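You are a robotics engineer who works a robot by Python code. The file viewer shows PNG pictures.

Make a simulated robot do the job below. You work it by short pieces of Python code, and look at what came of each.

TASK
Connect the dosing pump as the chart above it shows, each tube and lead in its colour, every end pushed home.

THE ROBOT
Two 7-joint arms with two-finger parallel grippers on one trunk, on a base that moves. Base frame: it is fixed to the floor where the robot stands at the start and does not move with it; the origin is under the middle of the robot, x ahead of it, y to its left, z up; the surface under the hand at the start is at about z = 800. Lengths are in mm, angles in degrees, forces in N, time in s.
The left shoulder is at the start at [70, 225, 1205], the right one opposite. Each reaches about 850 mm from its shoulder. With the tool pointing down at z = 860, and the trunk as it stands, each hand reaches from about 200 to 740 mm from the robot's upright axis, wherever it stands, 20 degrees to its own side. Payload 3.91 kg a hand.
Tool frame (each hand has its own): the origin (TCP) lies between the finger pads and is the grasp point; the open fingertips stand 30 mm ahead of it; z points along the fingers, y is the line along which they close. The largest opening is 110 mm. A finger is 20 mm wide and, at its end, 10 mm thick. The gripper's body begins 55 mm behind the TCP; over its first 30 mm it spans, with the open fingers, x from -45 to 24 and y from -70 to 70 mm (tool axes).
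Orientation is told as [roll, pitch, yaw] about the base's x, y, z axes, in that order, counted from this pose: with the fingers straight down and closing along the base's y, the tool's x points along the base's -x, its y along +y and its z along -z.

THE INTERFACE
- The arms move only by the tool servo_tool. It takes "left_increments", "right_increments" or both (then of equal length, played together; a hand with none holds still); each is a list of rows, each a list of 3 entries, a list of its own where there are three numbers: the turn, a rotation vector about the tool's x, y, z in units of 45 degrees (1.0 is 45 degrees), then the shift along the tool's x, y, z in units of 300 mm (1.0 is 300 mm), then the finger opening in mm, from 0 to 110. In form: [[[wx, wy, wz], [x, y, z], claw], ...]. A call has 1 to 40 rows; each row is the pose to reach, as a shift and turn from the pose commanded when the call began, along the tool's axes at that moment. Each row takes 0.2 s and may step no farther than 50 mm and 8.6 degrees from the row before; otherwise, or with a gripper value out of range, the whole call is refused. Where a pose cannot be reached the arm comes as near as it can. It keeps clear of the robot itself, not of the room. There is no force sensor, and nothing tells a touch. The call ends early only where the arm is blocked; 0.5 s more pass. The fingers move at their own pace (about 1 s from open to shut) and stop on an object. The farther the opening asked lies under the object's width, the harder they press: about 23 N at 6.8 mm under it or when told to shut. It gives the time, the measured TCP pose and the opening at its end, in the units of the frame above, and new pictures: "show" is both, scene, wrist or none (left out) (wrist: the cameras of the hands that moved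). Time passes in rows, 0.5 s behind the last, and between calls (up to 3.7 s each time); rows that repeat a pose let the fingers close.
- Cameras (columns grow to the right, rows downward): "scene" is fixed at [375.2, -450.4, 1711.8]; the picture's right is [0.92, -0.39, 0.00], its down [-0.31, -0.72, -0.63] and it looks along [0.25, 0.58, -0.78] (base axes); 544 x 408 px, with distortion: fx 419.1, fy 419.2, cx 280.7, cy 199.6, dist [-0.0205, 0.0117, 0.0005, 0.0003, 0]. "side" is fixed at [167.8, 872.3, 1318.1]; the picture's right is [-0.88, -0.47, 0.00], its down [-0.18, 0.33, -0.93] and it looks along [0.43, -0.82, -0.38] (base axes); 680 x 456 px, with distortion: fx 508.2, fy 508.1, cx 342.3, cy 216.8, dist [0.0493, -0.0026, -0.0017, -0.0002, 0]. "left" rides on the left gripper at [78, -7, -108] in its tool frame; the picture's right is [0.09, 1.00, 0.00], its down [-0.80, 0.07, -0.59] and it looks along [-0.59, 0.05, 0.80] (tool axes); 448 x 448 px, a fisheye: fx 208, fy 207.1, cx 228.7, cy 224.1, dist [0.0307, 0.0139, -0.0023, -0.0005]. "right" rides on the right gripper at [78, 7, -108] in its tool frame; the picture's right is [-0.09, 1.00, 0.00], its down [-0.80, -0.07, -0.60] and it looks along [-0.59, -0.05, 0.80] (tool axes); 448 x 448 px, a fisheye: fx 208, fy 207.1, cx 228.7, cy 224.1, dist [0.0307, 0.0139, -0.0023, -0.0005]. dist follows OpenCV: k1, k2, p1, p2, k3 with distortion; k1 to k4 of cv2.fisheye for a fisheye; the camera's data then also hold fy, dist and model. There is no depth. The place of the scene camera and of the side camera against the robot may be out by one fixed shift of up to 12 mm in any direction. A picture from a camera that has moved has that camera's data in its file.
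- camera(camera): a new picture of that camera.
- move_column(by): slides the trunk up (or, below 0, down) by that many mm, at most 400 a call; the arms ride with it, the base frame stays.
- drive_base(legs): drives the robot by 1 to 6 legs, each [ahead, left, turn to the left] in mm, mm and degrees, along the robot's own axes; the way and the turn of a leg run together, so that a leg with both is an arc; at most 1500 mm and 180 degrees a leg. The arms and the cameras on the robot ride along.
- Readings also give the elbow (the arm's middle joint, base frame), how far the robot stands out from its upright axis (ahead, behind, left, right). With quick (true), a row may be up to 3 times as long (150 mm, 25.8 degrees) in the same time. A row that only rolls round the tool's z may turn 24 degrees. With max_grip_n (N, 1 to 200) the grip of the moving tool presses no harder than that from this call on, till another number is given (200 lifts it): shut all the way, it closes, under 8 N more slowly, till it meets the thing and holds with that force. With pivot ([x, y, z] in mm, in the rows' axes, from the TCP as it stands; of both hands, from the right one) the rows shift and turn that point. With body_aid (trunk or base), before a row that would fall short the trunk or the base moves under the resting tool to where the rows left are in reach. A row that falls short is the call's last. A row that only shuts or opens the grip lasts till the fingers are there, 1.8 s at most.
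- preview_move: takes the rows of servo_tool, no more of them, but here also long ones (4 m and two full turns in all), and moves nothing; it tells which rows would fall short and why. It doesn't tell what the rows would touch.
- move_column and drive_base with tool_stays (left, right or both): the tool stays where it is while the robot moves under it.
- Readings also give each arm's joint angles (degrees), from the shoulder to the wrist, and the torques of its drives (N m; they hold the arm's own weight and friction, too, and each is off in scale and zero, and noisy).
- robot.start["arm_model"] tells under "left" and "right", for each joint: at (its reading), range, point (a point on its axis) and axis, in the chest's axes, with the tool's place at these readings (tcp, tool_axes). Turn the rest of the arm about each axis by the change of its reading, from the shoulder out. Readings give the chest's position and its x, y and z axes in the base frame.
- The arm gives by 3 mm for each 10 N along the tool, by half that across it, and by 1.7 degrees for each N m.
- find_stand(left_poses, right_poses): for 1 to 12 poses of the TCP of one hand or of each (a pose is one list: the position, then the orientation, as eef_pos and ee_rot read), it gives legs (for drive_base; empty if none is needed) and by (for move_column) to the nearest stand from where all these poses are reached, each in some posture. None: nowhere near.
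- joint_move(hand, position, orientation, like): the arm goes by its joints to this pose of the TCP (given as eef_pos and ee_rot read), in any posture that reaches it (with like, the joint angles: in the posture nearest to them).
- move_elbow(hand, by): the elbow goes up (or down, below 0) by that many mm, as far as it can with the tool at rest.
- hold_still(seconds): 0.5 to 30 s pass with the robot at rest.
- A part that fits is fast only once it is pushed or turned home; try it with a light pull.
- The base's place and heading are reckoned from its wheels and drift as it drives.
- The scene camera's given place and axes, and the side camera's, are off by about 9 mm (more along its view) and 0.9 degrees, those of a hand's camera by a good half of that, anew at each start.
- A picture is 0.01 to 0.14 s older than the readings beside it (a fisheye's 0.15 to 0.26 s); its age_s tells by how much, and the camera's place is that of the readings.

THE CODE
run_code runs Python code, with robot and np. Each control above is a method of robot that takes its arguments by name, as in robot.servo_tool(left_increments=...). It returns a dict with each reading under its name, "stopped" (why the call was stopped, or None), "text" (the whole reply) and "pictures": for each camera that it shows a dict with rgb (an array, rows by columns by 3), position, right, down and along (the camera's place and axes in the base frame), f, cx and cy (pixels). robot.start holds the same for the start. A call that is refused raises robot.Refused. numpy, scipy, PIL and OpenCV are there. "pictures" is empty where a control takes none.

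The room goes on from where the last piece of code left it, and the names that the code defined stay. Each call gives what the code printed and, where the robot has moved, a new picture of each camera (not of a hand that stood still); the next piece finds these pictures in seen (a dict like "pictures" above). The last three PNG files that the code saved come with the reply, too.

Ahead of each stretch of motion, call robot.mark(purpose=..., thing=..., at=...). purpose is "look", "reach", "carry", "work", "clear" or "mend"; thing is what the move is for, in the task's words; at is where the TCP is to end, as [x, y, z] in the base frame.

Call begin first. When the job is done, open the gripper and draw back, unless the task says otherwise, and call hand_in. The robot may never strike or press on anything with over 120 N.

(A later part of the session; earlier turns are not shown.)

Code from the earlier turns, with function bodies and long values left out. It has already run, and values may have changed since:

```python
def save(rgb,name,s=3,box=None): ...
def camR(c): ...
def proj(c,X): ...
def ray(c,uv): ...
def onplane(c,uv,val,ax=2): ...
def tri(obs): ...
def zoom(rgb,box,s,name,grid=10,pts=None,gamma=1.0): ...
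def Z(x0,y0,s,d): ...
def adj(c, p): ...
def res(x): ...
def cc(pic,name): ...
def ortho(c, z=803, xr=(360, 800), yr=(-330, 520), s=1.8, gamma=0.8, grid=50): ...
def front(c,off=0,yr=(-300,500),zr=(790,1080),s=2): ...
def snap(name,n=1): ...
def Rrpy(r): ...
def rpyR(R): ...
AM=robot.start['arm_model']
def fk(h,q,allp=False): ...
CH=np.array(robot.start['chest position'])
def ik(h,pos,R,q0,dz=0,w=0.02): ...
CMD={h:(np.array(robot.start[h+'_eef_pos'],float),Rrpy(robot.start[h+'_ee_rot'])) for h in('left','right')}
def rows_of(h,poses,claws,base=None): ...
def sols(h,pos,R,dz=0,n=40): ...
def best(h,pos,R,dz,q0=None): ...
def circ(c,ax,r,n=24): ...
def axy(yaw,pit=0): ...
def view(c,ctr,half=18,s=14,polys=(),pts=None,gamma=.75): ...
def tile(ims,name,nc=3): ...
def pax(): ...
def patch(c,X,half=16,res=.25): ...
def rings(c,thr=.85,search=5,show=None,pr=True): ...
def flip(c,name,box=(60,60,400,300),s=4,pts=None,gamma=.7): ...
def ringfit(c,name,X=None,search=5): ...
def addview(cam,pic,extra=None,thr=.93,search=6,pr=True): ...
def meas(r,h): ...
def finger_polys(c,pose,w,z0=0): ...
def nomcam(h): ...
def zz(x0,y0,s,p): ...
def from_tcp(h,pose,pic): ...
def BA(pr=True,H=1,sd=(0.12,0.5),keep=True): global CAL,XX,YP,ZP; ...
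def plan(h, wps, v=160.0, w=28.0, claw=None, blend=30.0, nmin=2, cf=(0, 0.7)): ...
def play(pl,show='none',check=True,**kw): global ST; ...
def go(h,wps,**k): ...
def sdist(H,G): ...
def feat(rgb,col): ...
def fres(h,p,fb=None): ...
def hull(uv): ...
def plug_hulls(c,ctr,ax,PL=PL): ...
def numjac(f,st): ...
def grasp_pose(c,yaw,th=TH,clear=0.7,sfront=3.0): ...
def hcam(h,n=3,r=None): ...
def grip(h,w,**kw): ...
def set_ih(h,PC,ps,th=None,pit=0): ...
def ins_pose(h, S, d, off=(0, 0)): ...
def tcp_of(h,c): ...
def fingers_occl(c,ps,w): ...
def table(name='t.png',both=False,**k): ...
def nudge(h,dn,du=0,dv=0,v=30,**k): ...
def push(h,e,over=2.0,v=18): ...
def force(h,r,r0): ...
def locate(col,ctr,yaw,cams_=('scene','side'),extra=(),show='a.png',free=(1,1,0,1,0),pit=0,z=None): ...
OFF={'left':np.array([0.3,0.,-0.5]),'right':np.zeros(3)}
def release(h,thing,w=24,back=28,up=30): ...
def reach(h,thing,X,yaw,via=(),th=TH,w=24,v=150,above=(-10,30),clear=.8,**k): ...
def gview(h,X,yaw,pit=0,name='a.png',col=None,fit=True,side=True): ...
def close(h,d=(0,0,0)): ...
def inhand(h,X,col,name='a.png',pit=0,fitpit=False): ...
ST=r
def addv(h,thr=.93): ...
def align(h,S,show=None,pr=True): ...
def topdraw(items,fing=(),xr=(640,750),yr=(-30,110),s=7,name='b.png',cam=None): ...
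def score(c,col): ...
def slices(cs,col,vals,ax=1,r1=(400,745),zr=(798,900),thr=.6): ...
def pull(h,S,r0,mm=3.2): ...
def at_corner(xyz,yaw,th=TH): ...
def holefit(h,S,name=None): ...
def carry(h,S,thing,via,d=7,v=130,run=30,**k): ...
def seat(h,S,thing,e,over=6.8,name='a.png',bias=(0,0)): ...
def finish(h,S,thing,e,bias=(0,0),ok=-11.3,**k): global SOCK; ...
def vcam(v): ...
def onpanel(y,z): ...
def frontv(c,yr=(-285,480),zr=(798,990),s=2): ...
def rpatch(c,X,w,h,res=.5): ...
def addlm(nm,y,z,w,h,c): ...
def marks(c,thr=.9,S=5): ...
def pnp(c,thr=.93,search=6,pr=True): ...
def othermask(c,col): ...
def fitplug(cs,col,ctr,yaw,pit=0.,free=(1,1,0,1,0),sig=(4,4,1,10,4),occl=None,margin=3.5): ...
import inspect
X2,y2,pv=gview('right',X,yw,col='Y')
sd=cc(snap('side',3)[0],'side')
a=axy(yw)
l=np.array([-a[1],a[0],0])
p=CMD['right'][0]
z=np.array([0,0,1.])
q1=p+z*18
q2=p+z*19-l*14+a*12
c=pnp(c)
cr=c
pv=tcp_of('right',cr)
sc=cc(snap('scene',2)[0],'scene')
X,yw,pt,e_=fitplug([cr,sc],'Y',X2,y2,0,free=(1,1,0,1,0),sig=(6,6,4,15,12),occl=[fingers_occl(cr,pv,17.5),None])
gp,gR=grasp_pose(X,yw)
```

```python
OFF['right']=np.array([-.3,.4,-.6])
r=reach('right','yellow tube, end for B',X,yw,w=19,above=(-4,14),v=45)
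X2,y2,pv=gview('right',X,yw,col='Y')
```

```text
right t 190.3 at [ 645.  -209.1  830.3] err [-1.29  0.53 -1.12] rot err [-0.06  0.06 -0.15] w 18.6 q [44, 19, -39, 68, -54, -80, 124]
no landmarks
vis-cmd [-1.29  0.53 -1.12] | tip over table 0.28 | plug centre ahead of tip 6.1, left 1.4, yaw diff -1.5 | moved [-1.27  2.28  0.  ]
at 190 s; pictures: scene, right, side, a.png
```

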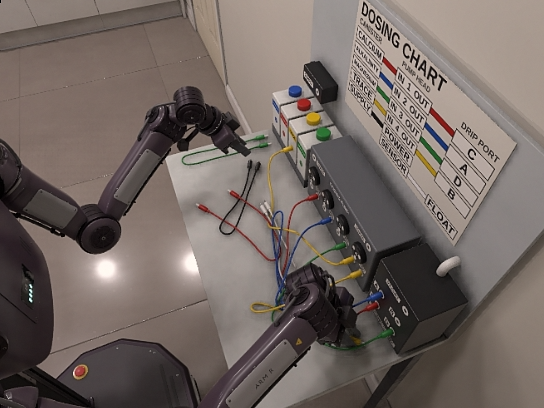

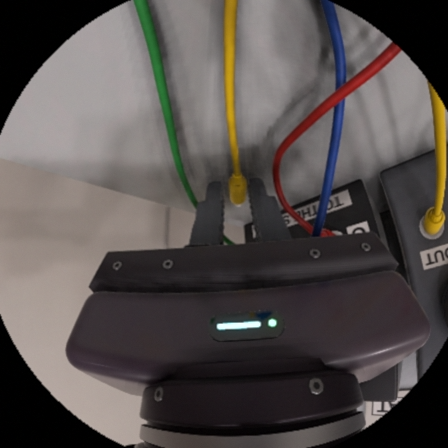

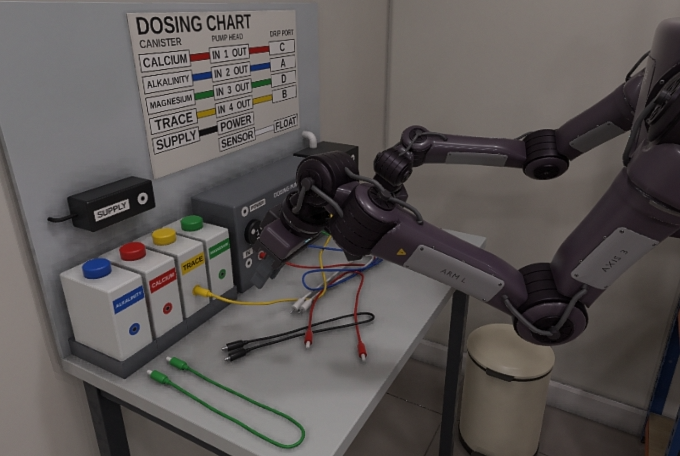

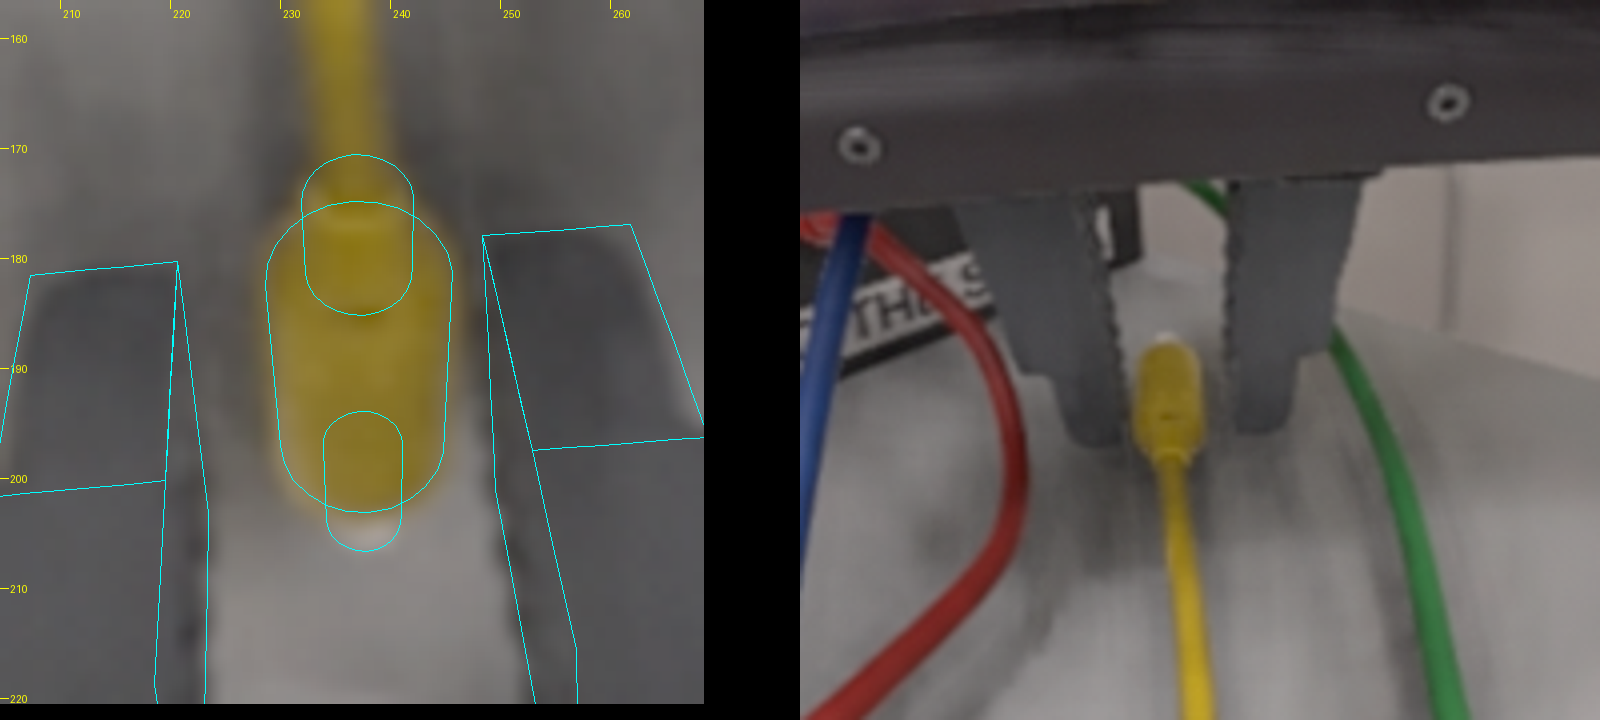

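```python
a=axy(y2); l=np.array([-a[1],a[0],0])
r=close('right',-a*2+l*.8+np.array([0,0,.3]))
inhand('right',X2,'Y')
```

```text
right t 191.0 at [ 643.7 -208.5  832.5] err [-1.76 -0.85  0.78] rot err [-0.  -0.  -0.1] w 11.8 q [44, 19, -39, 68, -54, -81, 124]
no landmarks
fit dz 1.72 pitch 0.0 err 0.35 vis-cmd [-1.76 -0.85  0.78]
in hand [ 0.91  0.   29.66] 33.00000000000001
at 191 s; pictures: scene, right, side, a.png
```

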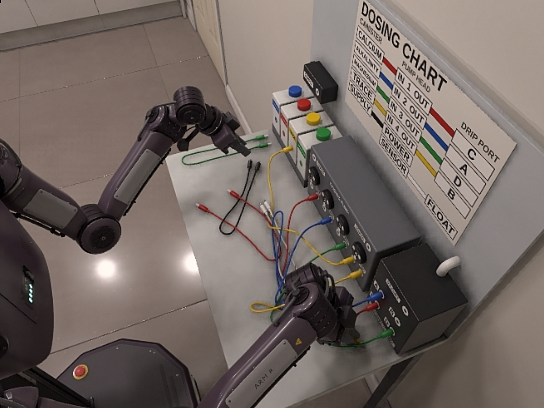

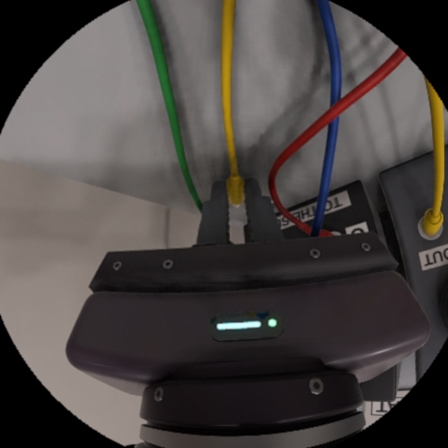

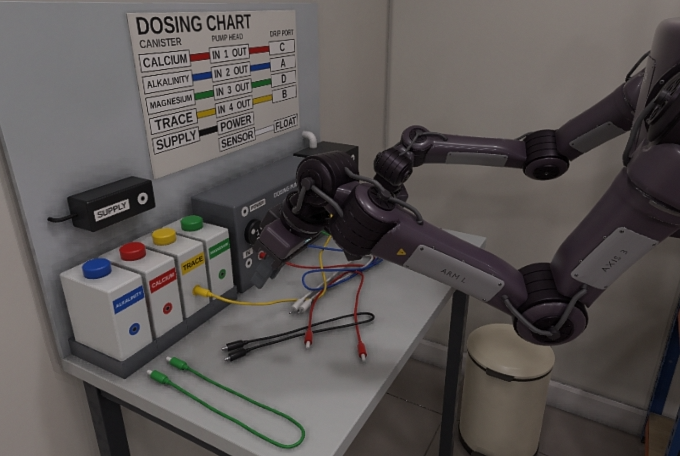

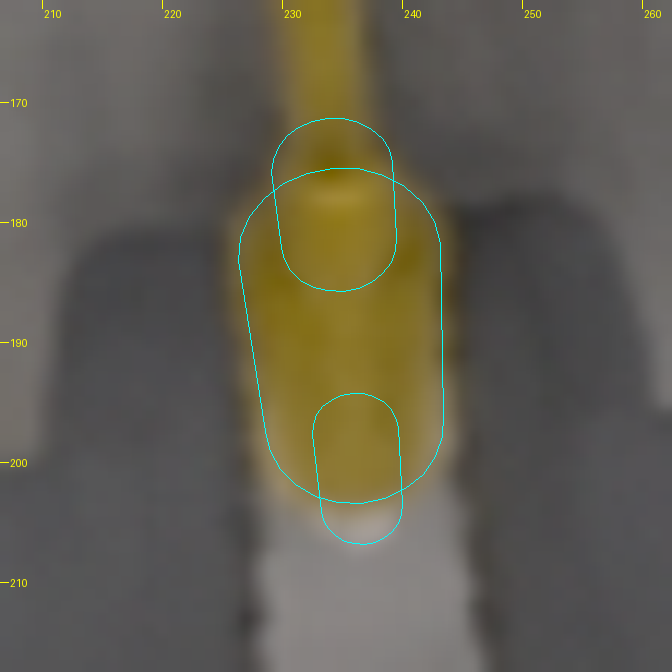

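```python
OFF['right']=np.array([.3,-.3,-.4])
p=CMD['right'][0]
r=carry('right','B','yellow tube to drip port B',[(p-a*26+np.array([0,0,58]),None)],v=110,run=26)
e=align('right','B','a.png'); ho=holefit('right','B')
```

```text
right t 194.7 at [ 680.1 -243.1  925. ] err [-0.8  -0.71  0.44] rot err [ 0.08 -0.    0.29] w 11.8 q [46, 28, -24, 75, -67, -58, 86]
tip: before panel 6.14 left -1.60 up -1.02 | yaw err 0.16 pitch -0.06 | vis-cmd [ 1.13 -1.99 -1.37]
hole offset left -0.21 up -0.13 r 3.78 rms 7.9 n 1092
at 195 s; pictures: scene, right, side, a.png
```

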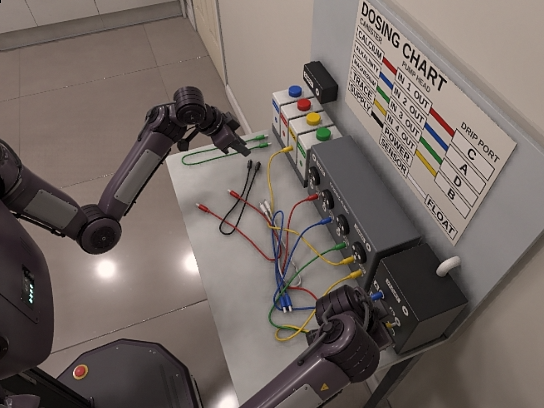

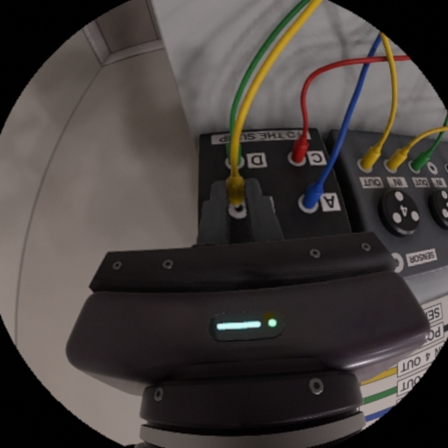

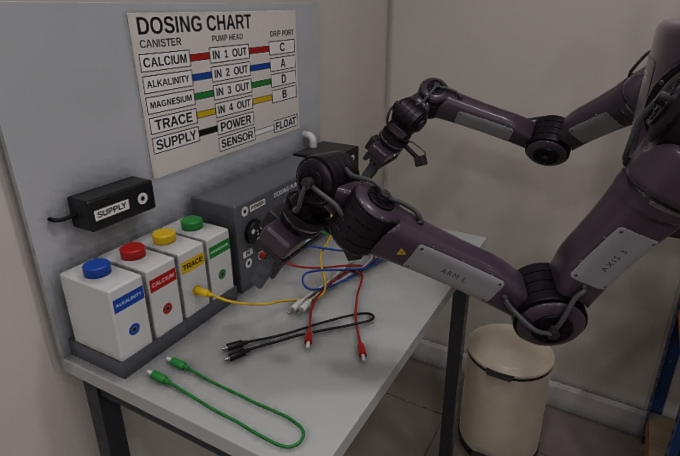

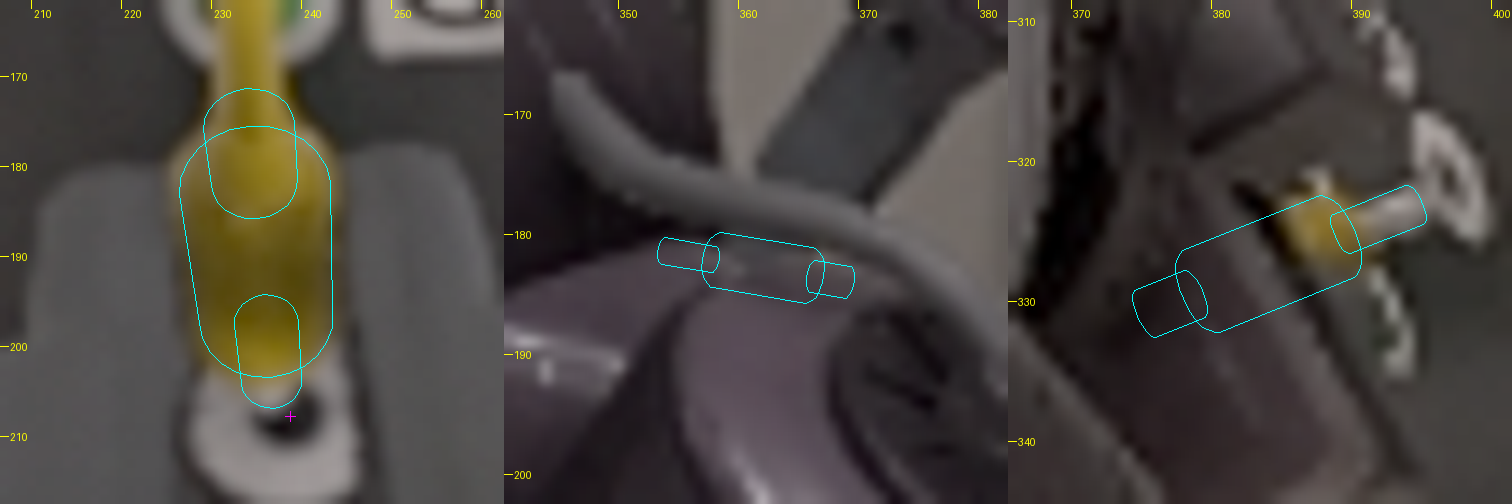

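```python
e1,r0=finish('right','B','yellow tube in drip port B',e,bias=-ho)
print(e1)
table('t.png',xr=(380,780))
```

```text
right t 197.3 at [ 700.2 -242.1  924.8] err [-5.67 -0.3  -0.65] rot err [-0.15  0.7   0.23] w 11.5 q [50, 26, -26, 68, -65, -57, 82]
tip: before panel -11.35 left 0.27 up -0.02 | yaw err 0.31 pitch -0.68 | vis-cmd [-6.03 -1.32 -0.84]
push force [15.59 -0.21  0.68]
right t 198.3 at [ 699.  -242.5  924.6] err [ 3.5  -1.03 -0.85] rot err [ 0.16 -0.21  0.04] w 11.5 q [49, 26, -26, 71, -64, -57, 83]
tip: before panel -11.30 left 0.18 up 0.03 | yaw err 0.05 pitch 0.05 | vis-cmd [ 3.97 -1.62 -1.3 ]
pulled by 10.4, give 2.8, force [-7.63  1.    2.62] moved out 0.05
[-11.35   0.27  -0.02]
at 198 s; pictures: scene, right, side, a.png, t.png
```

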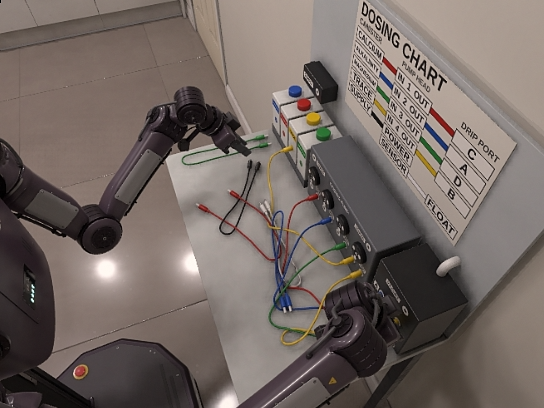

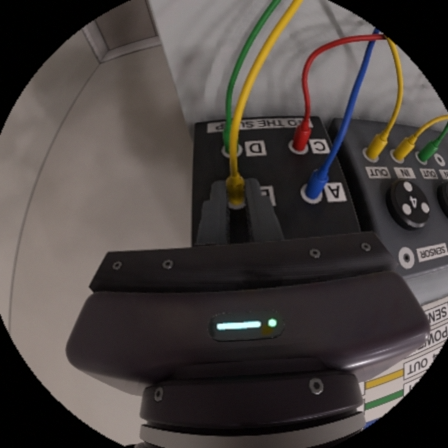

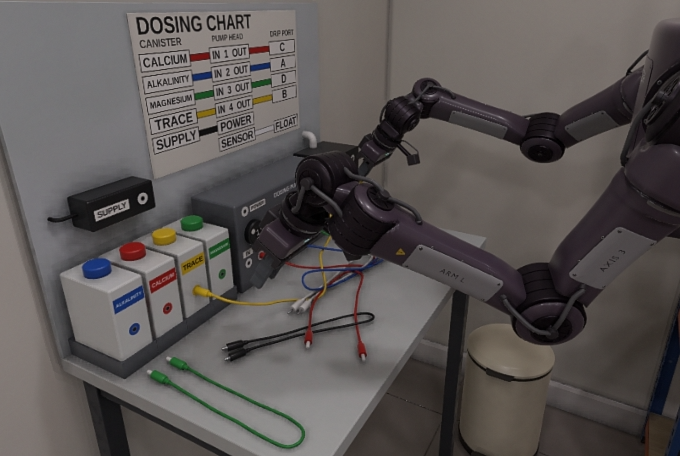

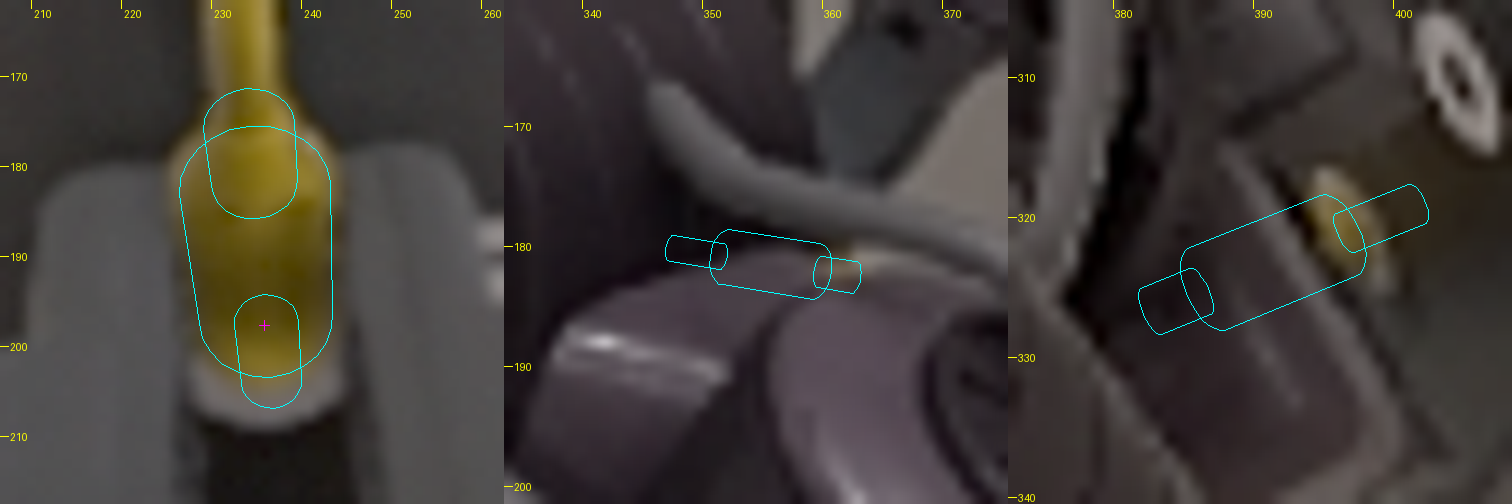

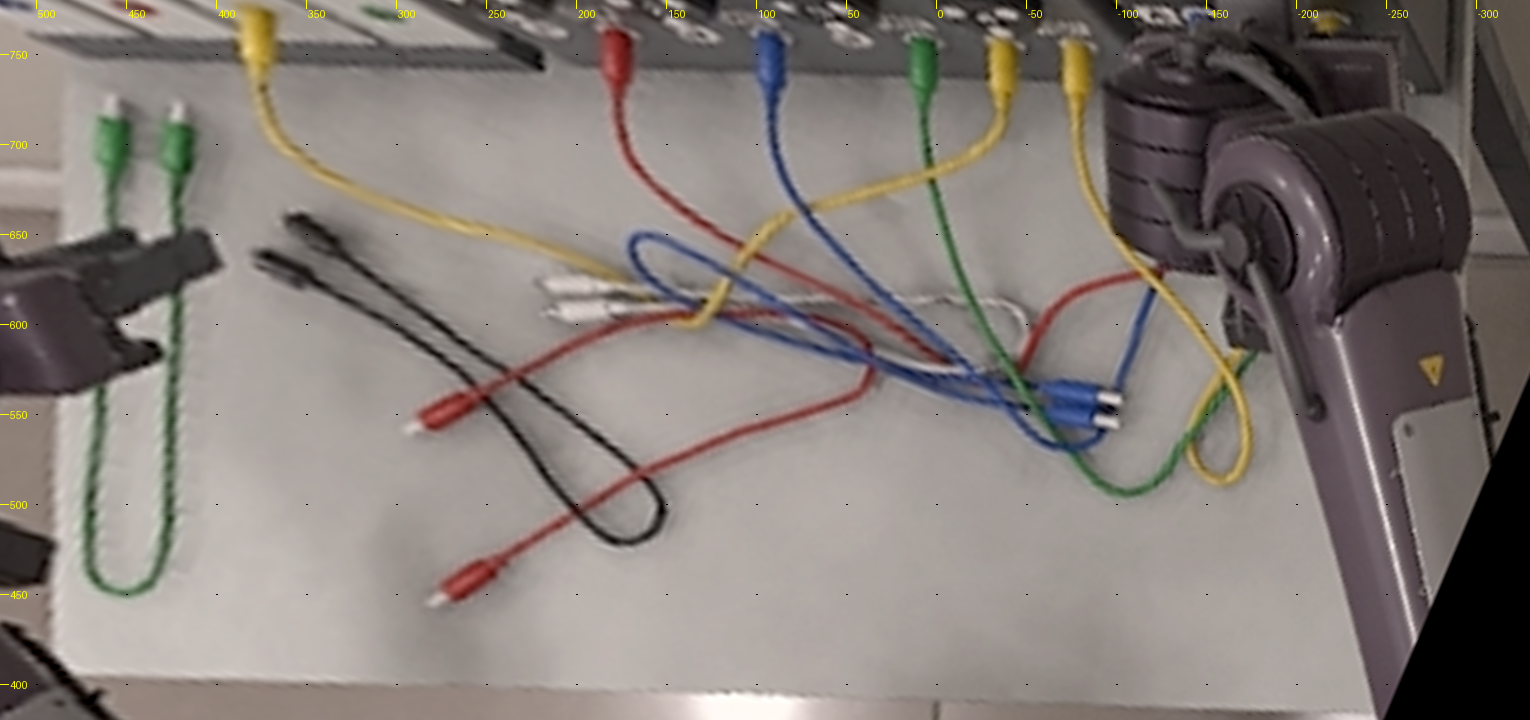

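```python
sc=cc(snap('scene',5)[0],'scene'); sd=cc(snap('side',5)[0],'side')
zoom(sc['rgb'],(250,190,350,350),9,'a.png',gamma=.8)
zoom(sd['rgb'],(280,225,400,325),10,'b.png',gamma=.8)
cl_,ps,pic=hcam('left',4); cl_=pnp(cl_)
flip(cl_,'t.png',(0,0,300,260),4)
```

```text
pnp ['ALK', 'IN1', 'IN2', 'IN3', 'lIN1', 'lOUT1', 'lIN2', 'lOUT2', 'lIN3', 'lOUT3', 'lIN4', 'lALK'] res px [[-0.0, -0.01], [-0.01, -0.01], [-0.01, 0.04], [-0.03, -0.02], [-0.03, 0.03], [0.06, -0.0], [0.07, 0.07], [0.06, -0.06], [0.08, -0.03], [-0.07, 0.01], [-0.03, -0.03], [0.0, -0.0]]
at 198 s; pictures: a.png, b.png, t.png
```

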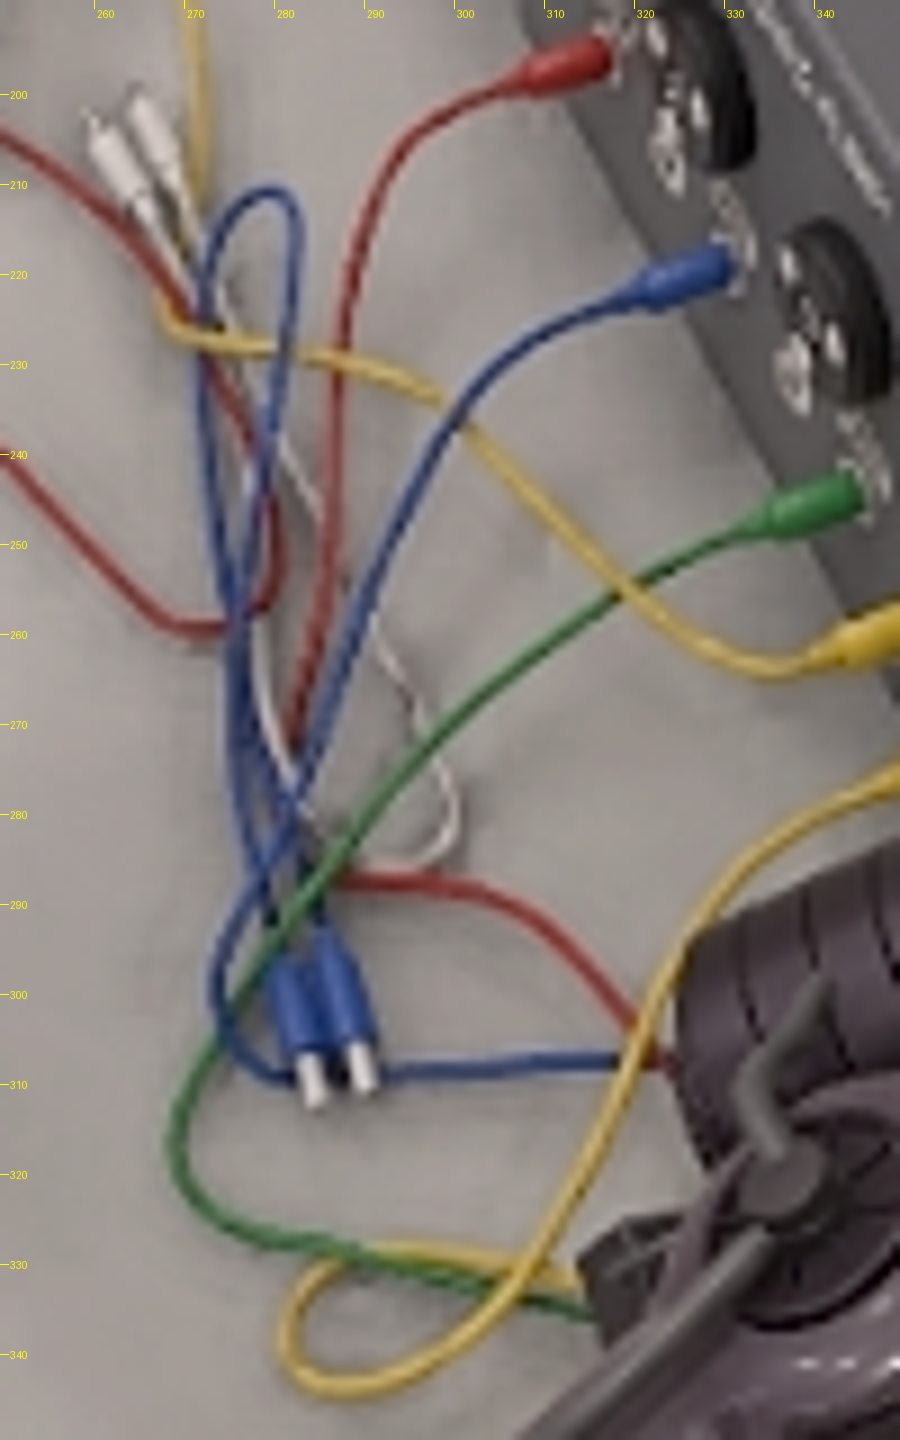

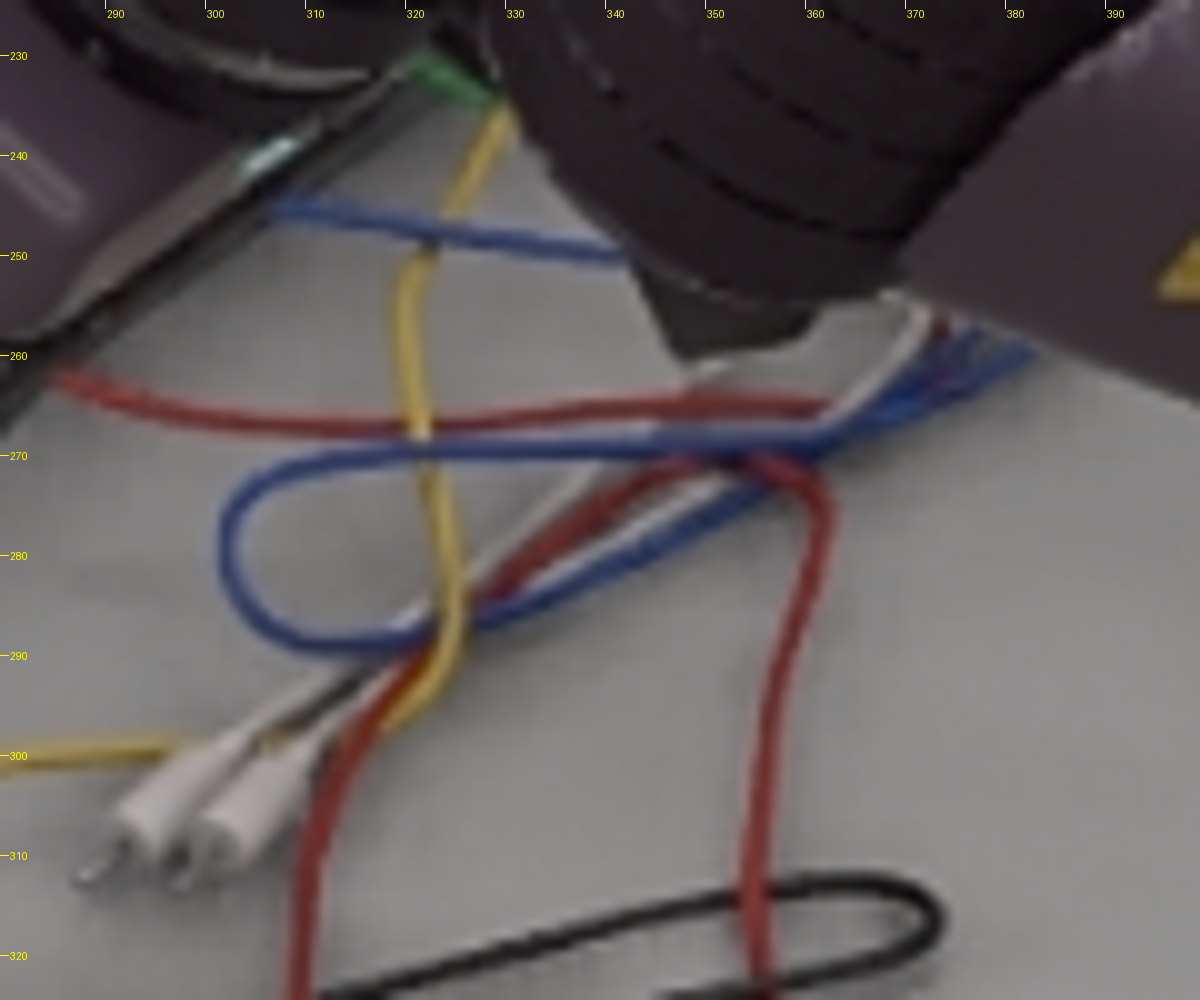

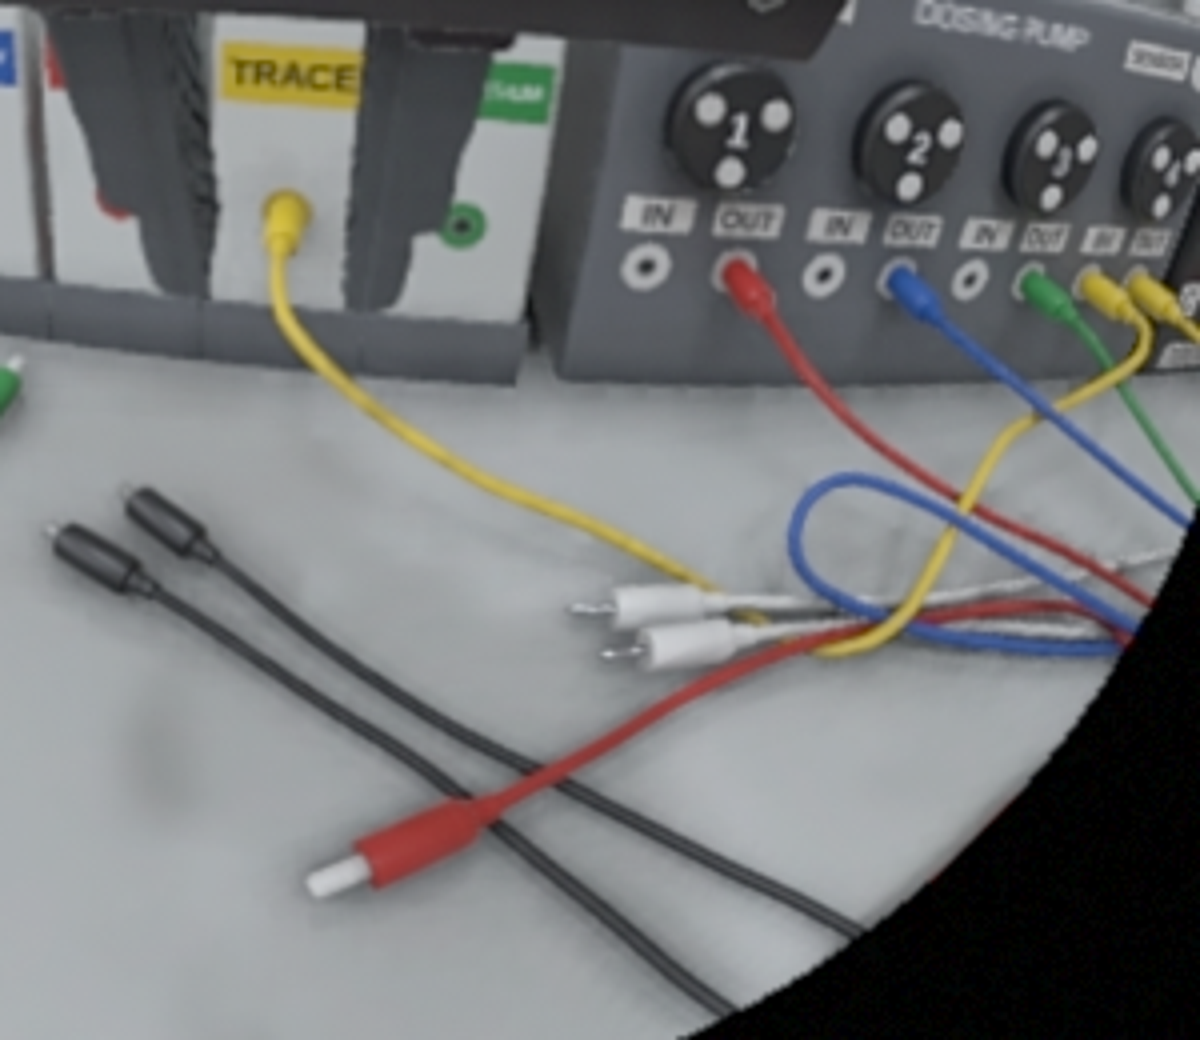

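```python
for col in 'BYR':
    slices([sc,sd,cl_],col,[70,80,90,100,110,120,130,135,140,145,150,155,160,170],ax=1,r1=(560,720),zr=(798,900))
slices([sc,cl_],'B',[-80,-60,-40,-20,0,20,40,60],ax=1,r1=(480,720),zr=(798,900))
```

```text
B {70: [(588, 803), (598, 798), (659, 805), (603, 824), (586, 830), (608, 867)], 80: [(673, 802), (590, 804), (609, 827), (588, 833), (614, 873)], 90: [(594, 804), (615, 830), (593, 836), (592, 837), (619, 877), (593, 880)], 100: [(596, 805), (621, 833), (624, 883), (601, 885)], 110: [(599, 806), (628, 835), (618, 888)], 120: [(632, 838), (607, 848), (605, 849)], 130: [(637, 839), (635, 842), (615, 850)], 135: [(611, 811), (638, 839), (622, 849)], 140: [(613, 812), (641, 813), (636, 840)], 145: [(617, 814), (638, 833), (632, 841)], 150: [(622, 817), (631, 825), (636, 829)], 155: [(629, 822)], 160: [], 170: []}
Y {70: [(642, 839)], 80: [(635, 835)], 90: [(628, 833)], 100: [], 110: [(611, 820)], 120: [(609, 802), (608, 804), (604, 814)], 130: [(601, 808)], 135: [(602, 805)], 140: [(603, 802)], 145: [(604, 799)], 150: [], 155: [], 160: [], 170: []}
R {70: [(606, 799), (624, 825), (597, 836)], 80: [(628, 828), (601, 838), (597, 840)], 90: [(604, 808), (635, 831), (598, 844), (596, 845), (595, 846)], 100: [(604, 809), (640, 835), (602, 847), (600, 848)], 110: [(605, 809), (647, 838)], 120: [(610, 799), (655, 842)], 130: [(613, 798), (612, 800), (604, 808), (666, 848)], 135: [(604, 806), (675, 851)], 140: [(604, 807), (680, 853)], 145: [(603, 807)], 150: [(602, 807), (594, 822), (593, 823)], 155: [(601, 808)], 160: [(600, 809), (588, 829)], 170: [(595, 815)]}
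B {-80: [], -60: [], -40: [], -20: [], 0: [(598, 836)], 20: [(607, 799), (617, 843)], 40: [(581, 803), (625, 800), (577, 810), (581, 817), (641, 850), (588, 857), (578, 856), (577, 858)], 60: [(586, 803), (647, 803), (596, 821), (583, 827), (706, 856), (601, 864), (581, 867)]}
at 198 s; pictures: none, as the robot has not moved
```

```python
q=np.array(ST['left_joint angles'],float); print(q)
def chk(h,L,dz=0):
    q=np.array(ST[h+'_joint angles'],float); rg=np.array(AM[h]['range'])
    for pos,th,yaw in L:
        R=Rrpy([0,-th,yaw]); q,e=ik(h,np.array(pos,float),R,q,dz,w=.003); print(pos,th,yaw,'err %.1f'%e,'margin %.0f'%np.min(np.minimum(q-rg[:,0],rg[:,1]-q)),np.round(q).astype(int).tolist(),'best %.0f'%best(h,pos,R,dz)[0])
chk('left',[((617,157,841),38,-15),((610,400,890),30,-10),((520,350,1000),15,0),((440,170,830),5,0),((440,-60,835),33,-90),((440,-90,835),33,-90),((440,-20,835),33,-90)])
print(AM['left']['range'])
chk('right',[((640,-270,970),33,-2),((560,-330,1000),30,0)])
```

```text
[ 22.6  -6.7  25.  104.6 -36.  -92.7  10. ]
(617, 157, 841) 38 -15 err 0.0 margin 23 [13, 0, -1, 92, -21, -67, 9] best 47
(610, 400, 890) 30 -10 err 0.0 margin 21 [31, -2, 40, 84, -36, -87, -13] best 37
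(520, 350, 1000) 15 0 err 23.5 margin 0 [24, 3, 18, 109, 0, -115, -18] best 4
(440, 170, 830) 5 0 err 0.0 margin 8 [0, 3, -11, 113, 5, -107, 7] best 16
(440, -60, 835) 33 -90 err 0.0 margin 0 [10, -23, -23, 90, 75, -103, -137] best 39
(440, -90, 835) 33 -90 err 9.9 margin 0 [14, -23, -28, 85, 84, -105, -140] best 38
(440, -20, 835) 33 -90 err 0.0 margin 3 [12, -14, -25, 92, 81, -112, -141] best 39
[[-66.0, 170.0], [-23.0, 147.0], [-147.0, 147.0], [2.0, 144.0], [-84.0, 84.0], [-115.0, 115.0], [-172.0, 172.0]]
(640, -270, 970) 33 -2 err 0.0 margin 0 [49, 35, -25, 84, -84, -52, 103] best 26
(560, -330, 1000) 30 0 err 0.0 margin 0 [57, 62, -41, 102, -84, -27, 117] best 18
at 198 s; pictures: none, as the robot has not moved
```

```python
print(ST['text'][:1500])
def tcp_for(X,yaw,th=33): return grasp_pose(np.r_[X,ZP],yaw,th)[0]
L=[('loop',(617,157,841),38,-15),('pull',(610,400,890),30,-10),('lift',(540,330,980),30,0),('lay',(440,170,830),15,0),
 ('G1',tcp_for((700,455),0),33,0),('MAG',(715,251,895),33,-2),('IN3',(708,17,883),33,-2),('ALK',(722,443,895),33,-2),('POW',(713,176,991),33,-2),('SUP',(792,332,1056),33,-2),
 ('R2b',tcp_for((552,272),115),33,115),('R2a',tcp_for((458,260),118),33,118),('R2a90',tcp_for((520,300),80),33,80),('K',tcp_for((652,348),55),33,55),('B2',tcp_for((440,-80),-90),33,-90)]
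for n_,p,th,yaw in L:
    print(n_,[int(best('left',p,Rrpy([0,-th,yaw]),dz)[0]) for dz in (0,60,120,180)])
```

```text
time_s: 198.3
left_eef_pos: [592.5, 307.6, 948.9]
left_ee_rot: [0.1, -32.8, 0.0]
left_width: 23.2
left_joint angles: [22.6, -6.7, 25.0, 104.6, -36.0, -92.7, 10.0]
left_joint torques: [12.82, 1.09, -1.74, 7.77, 0.04, 0.41, -0.07]
left_elbow: [200.0, 197.0, 935.1]
right_eef_pos: [699.0, -242.5, 924.6]
right_ee_rot: [0.2, -33.2, -1.9]
right_width: 11.5
right_joint angles: [48.8, 26.5, -25.5, 70.6, -64.4, -57.3, 82.7]
right_joint torques: [19.97, 2.31, 5.78, 6.76, 0.0, -0.11, -0.19]
right_elbow: [289.3, -349.5, 1038.7]
right joints allow a turn about the tool's z of: [230.0, -320.0]
trunk travel left (down, up): [-700.0, 240.0]
robot x, y, heading: [1.0, 0.3, -0.0]
stands out: [724.0, 265.0, 365.0, 425.0]
chest position: [6.6, -0.1, 1205.3]
chest axes: [[1.0, 0.0007, -0.006], [-0.0007, 1.0, 0.0005], [0.006, -0.0005, 1.0]]
loop [46, 55, 59, 52]
pull [37, 43, 50, 56]
lift [20, 30, 37, 46]
lay [18, 27, 40, 49]
G1 [44, 37, 20, -1]
MAG [38, 42, 46, 35]
IN3 [28, 26, 20, -1]
ALK [37, 32, 20, -1]
POW [25, 31, 38, 41]
SUP [35, 33, 29, 19]
R2b [0, 7, 18, -1]
R2a [0, 0, 6, 16]
R2a90 [7, 15, 24, 34]
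K [31, 39, 44, 28]
B2 [38, 44, 41, 37]
at 198 s; pictures: none, as the robot has not moved
```

```python
p1=release('right','yellow tube in drip port B',back=32,up=30)
c,ps,pic=hcam('right'); 
pk=np.array([620,-370,965.])
robot.mark(purpose='clear',thing='right hand away from the drip ports',at=list(pk+[0,0,90]))
r=go('right',[(p1,None),(pk,Rrpy([0,-33,-5]))],v=150,blend=25)
r=robot.move_column(by=90); ST=r
for h in('left','right'):
    CMD[h]=(CMD[h][0]+[0,0,90],CMD[h][1]); print(h,meas(r,h)[0]-CMD[h][0])
print(r['chest position'] if 'chest position' in r else r['text'])
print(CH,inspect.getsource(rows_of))
```

```text
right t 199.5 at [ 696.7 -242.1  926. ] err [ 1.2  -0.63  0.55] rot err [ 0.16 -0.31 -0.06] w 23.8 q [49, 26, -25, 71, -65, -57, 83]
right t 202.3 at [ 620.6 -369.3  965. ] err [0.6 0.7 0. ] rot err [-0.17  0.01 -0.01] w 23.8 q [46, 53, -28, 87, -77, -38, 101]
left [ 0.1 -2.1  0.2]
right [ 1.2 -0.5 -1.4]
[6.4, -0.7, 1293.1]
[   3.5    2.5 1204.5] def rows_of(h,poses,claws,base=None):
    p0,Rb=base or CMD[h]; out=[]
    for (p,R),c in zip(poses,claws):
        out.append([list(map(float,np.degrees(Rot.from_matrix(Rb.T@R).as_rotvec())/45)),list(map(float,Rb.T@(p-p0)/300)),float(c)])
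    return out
at 204 s; pictures: scene, right, left, side
```

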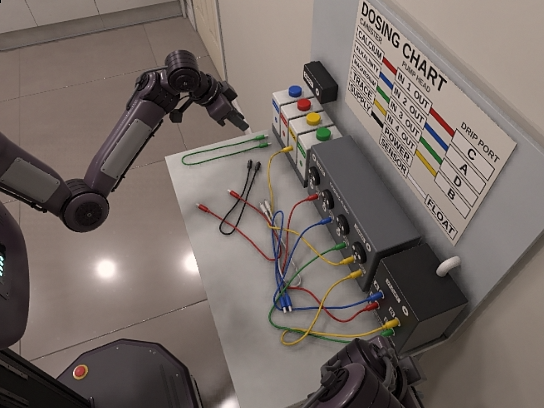

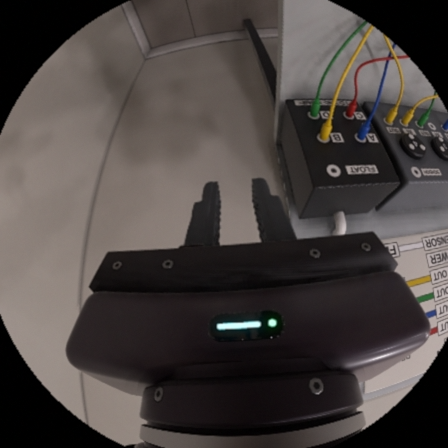

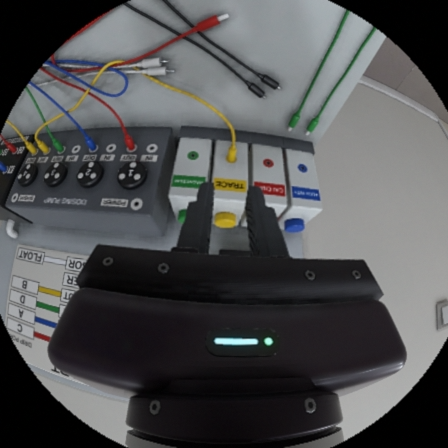

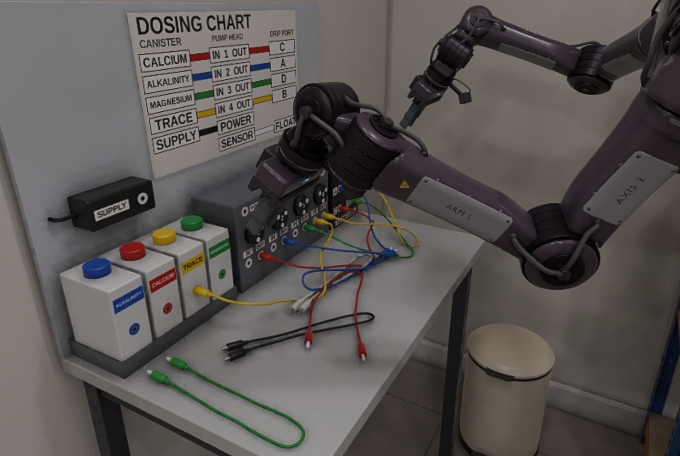

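```python
CH=CH+np.array([0,0,90.])
def reach_cable(h,thing,G,yaw,th,via=(),depth=8,w=20,run=45,v=150,**k):
    R=Rrpy([0,-th,yaw]); p=np.array(G,float)-R@[0,0,30-depth]-OFF[h]
    robot.mark(purpose='reach',thing=thing,at=[float(a) for a in p])
    return go(h,list(via)+[(p-R@[0,0,run],R),(p,R)],v=v,claw=w,blend=25,hold=1,**k)
r=reach_cable('left','blue tube, by its bend',(631,153.5,824),-15,38)
c,ps,pic=hcam('left'); c=pnp(c); pv=tcp_of('left',c); print(pv[0]-CMD['left'][0])
sc=cc(snap('scene',2)[0],'scene'); sd=cc(snap('side',2)[0],'side')
G=np.array([631,153.5,824.])
tile([flip(c,None,(140,100,320,280),4),view(sd,G,half=30,s=12,polys=finger_polys(sd,pv,20)),view(sc,G,half=30,s=12,polys=finger_polys(sc,pv,20))],'a.png',3)
```

```text
left t 207.6 at [618.  157.3 839.9] err [ 0.68 -0.21 -1.94] rot err [ 0.2   0.15 -0.18] w 19.6 q [12, 6, -8, 81, -17, -52, 11]
pnp ['CAL', 'FLOAT', 'lA', 's2', 's3', 'lCAL', 'lFLO'] res px [[-0.0, -0.02], [0.01, -0.0], [-0.07, 0.03], [0.02, 0.05], [0.11, -0.05], [-0.01, 0.05], [-0.08, 0.03]]
[ 1.6  -1.75 -1.46]
at 208 s; pictures: scene, left, side
```

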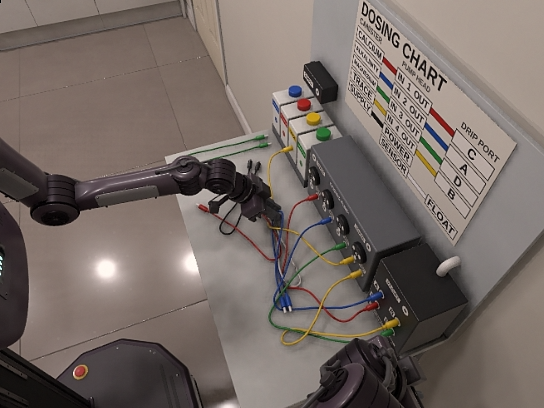

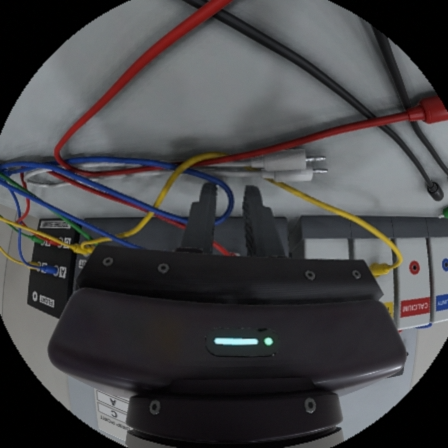

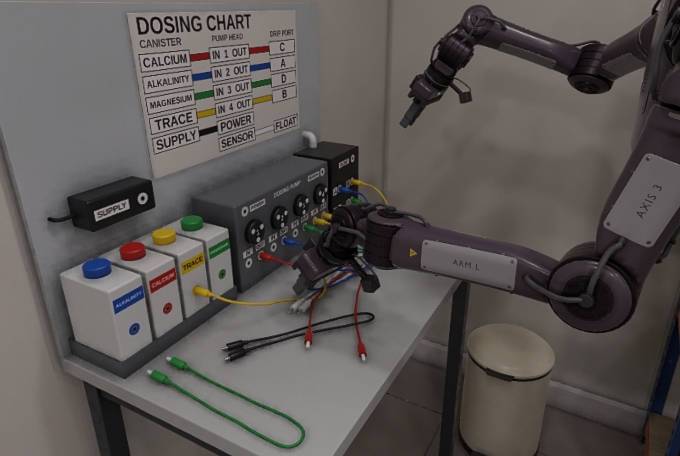

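```python
r=grip('left',0)
p,R=CMD['left']; q1=np.array([606,330,872.])
robot.mark(purpose='carry',thing='draw the blue tube out from under the connected tubes',at=[440,170,835])
r=go('left',[(p+[2,40,10],None),(q1,Rrpy([0,-36,-10]))],v=90)
sc=cc(snap('scene',2)[0],'scene'); sd=cc(snap('side',2)[0],'side')
tile([zoom(sc['rgb'],(200,150,360,330),5,None,gamma=.8),zoom(sd['rgb'],(250,210,420,360),5,None,gamma=.8)],'a.png',2)
```

```text
left t 208.6 at [618.1 157.  841.1] err [ 0.78 -0.51 -0.74] rot err [ 0.2   0.15 -0.18] w 3.7 q [12, 6, -8, 81, -17, -52, 11]
left t 211.8 at [606.8 329.7 871.2] err [ 0.8 -0.3 -0.8] rot err [0.  0.  0.2] w 3.7 q [13, 10, 18, 82, -41, -56, 15]
at 212 s; pictures: scene, left, side, a.png
```

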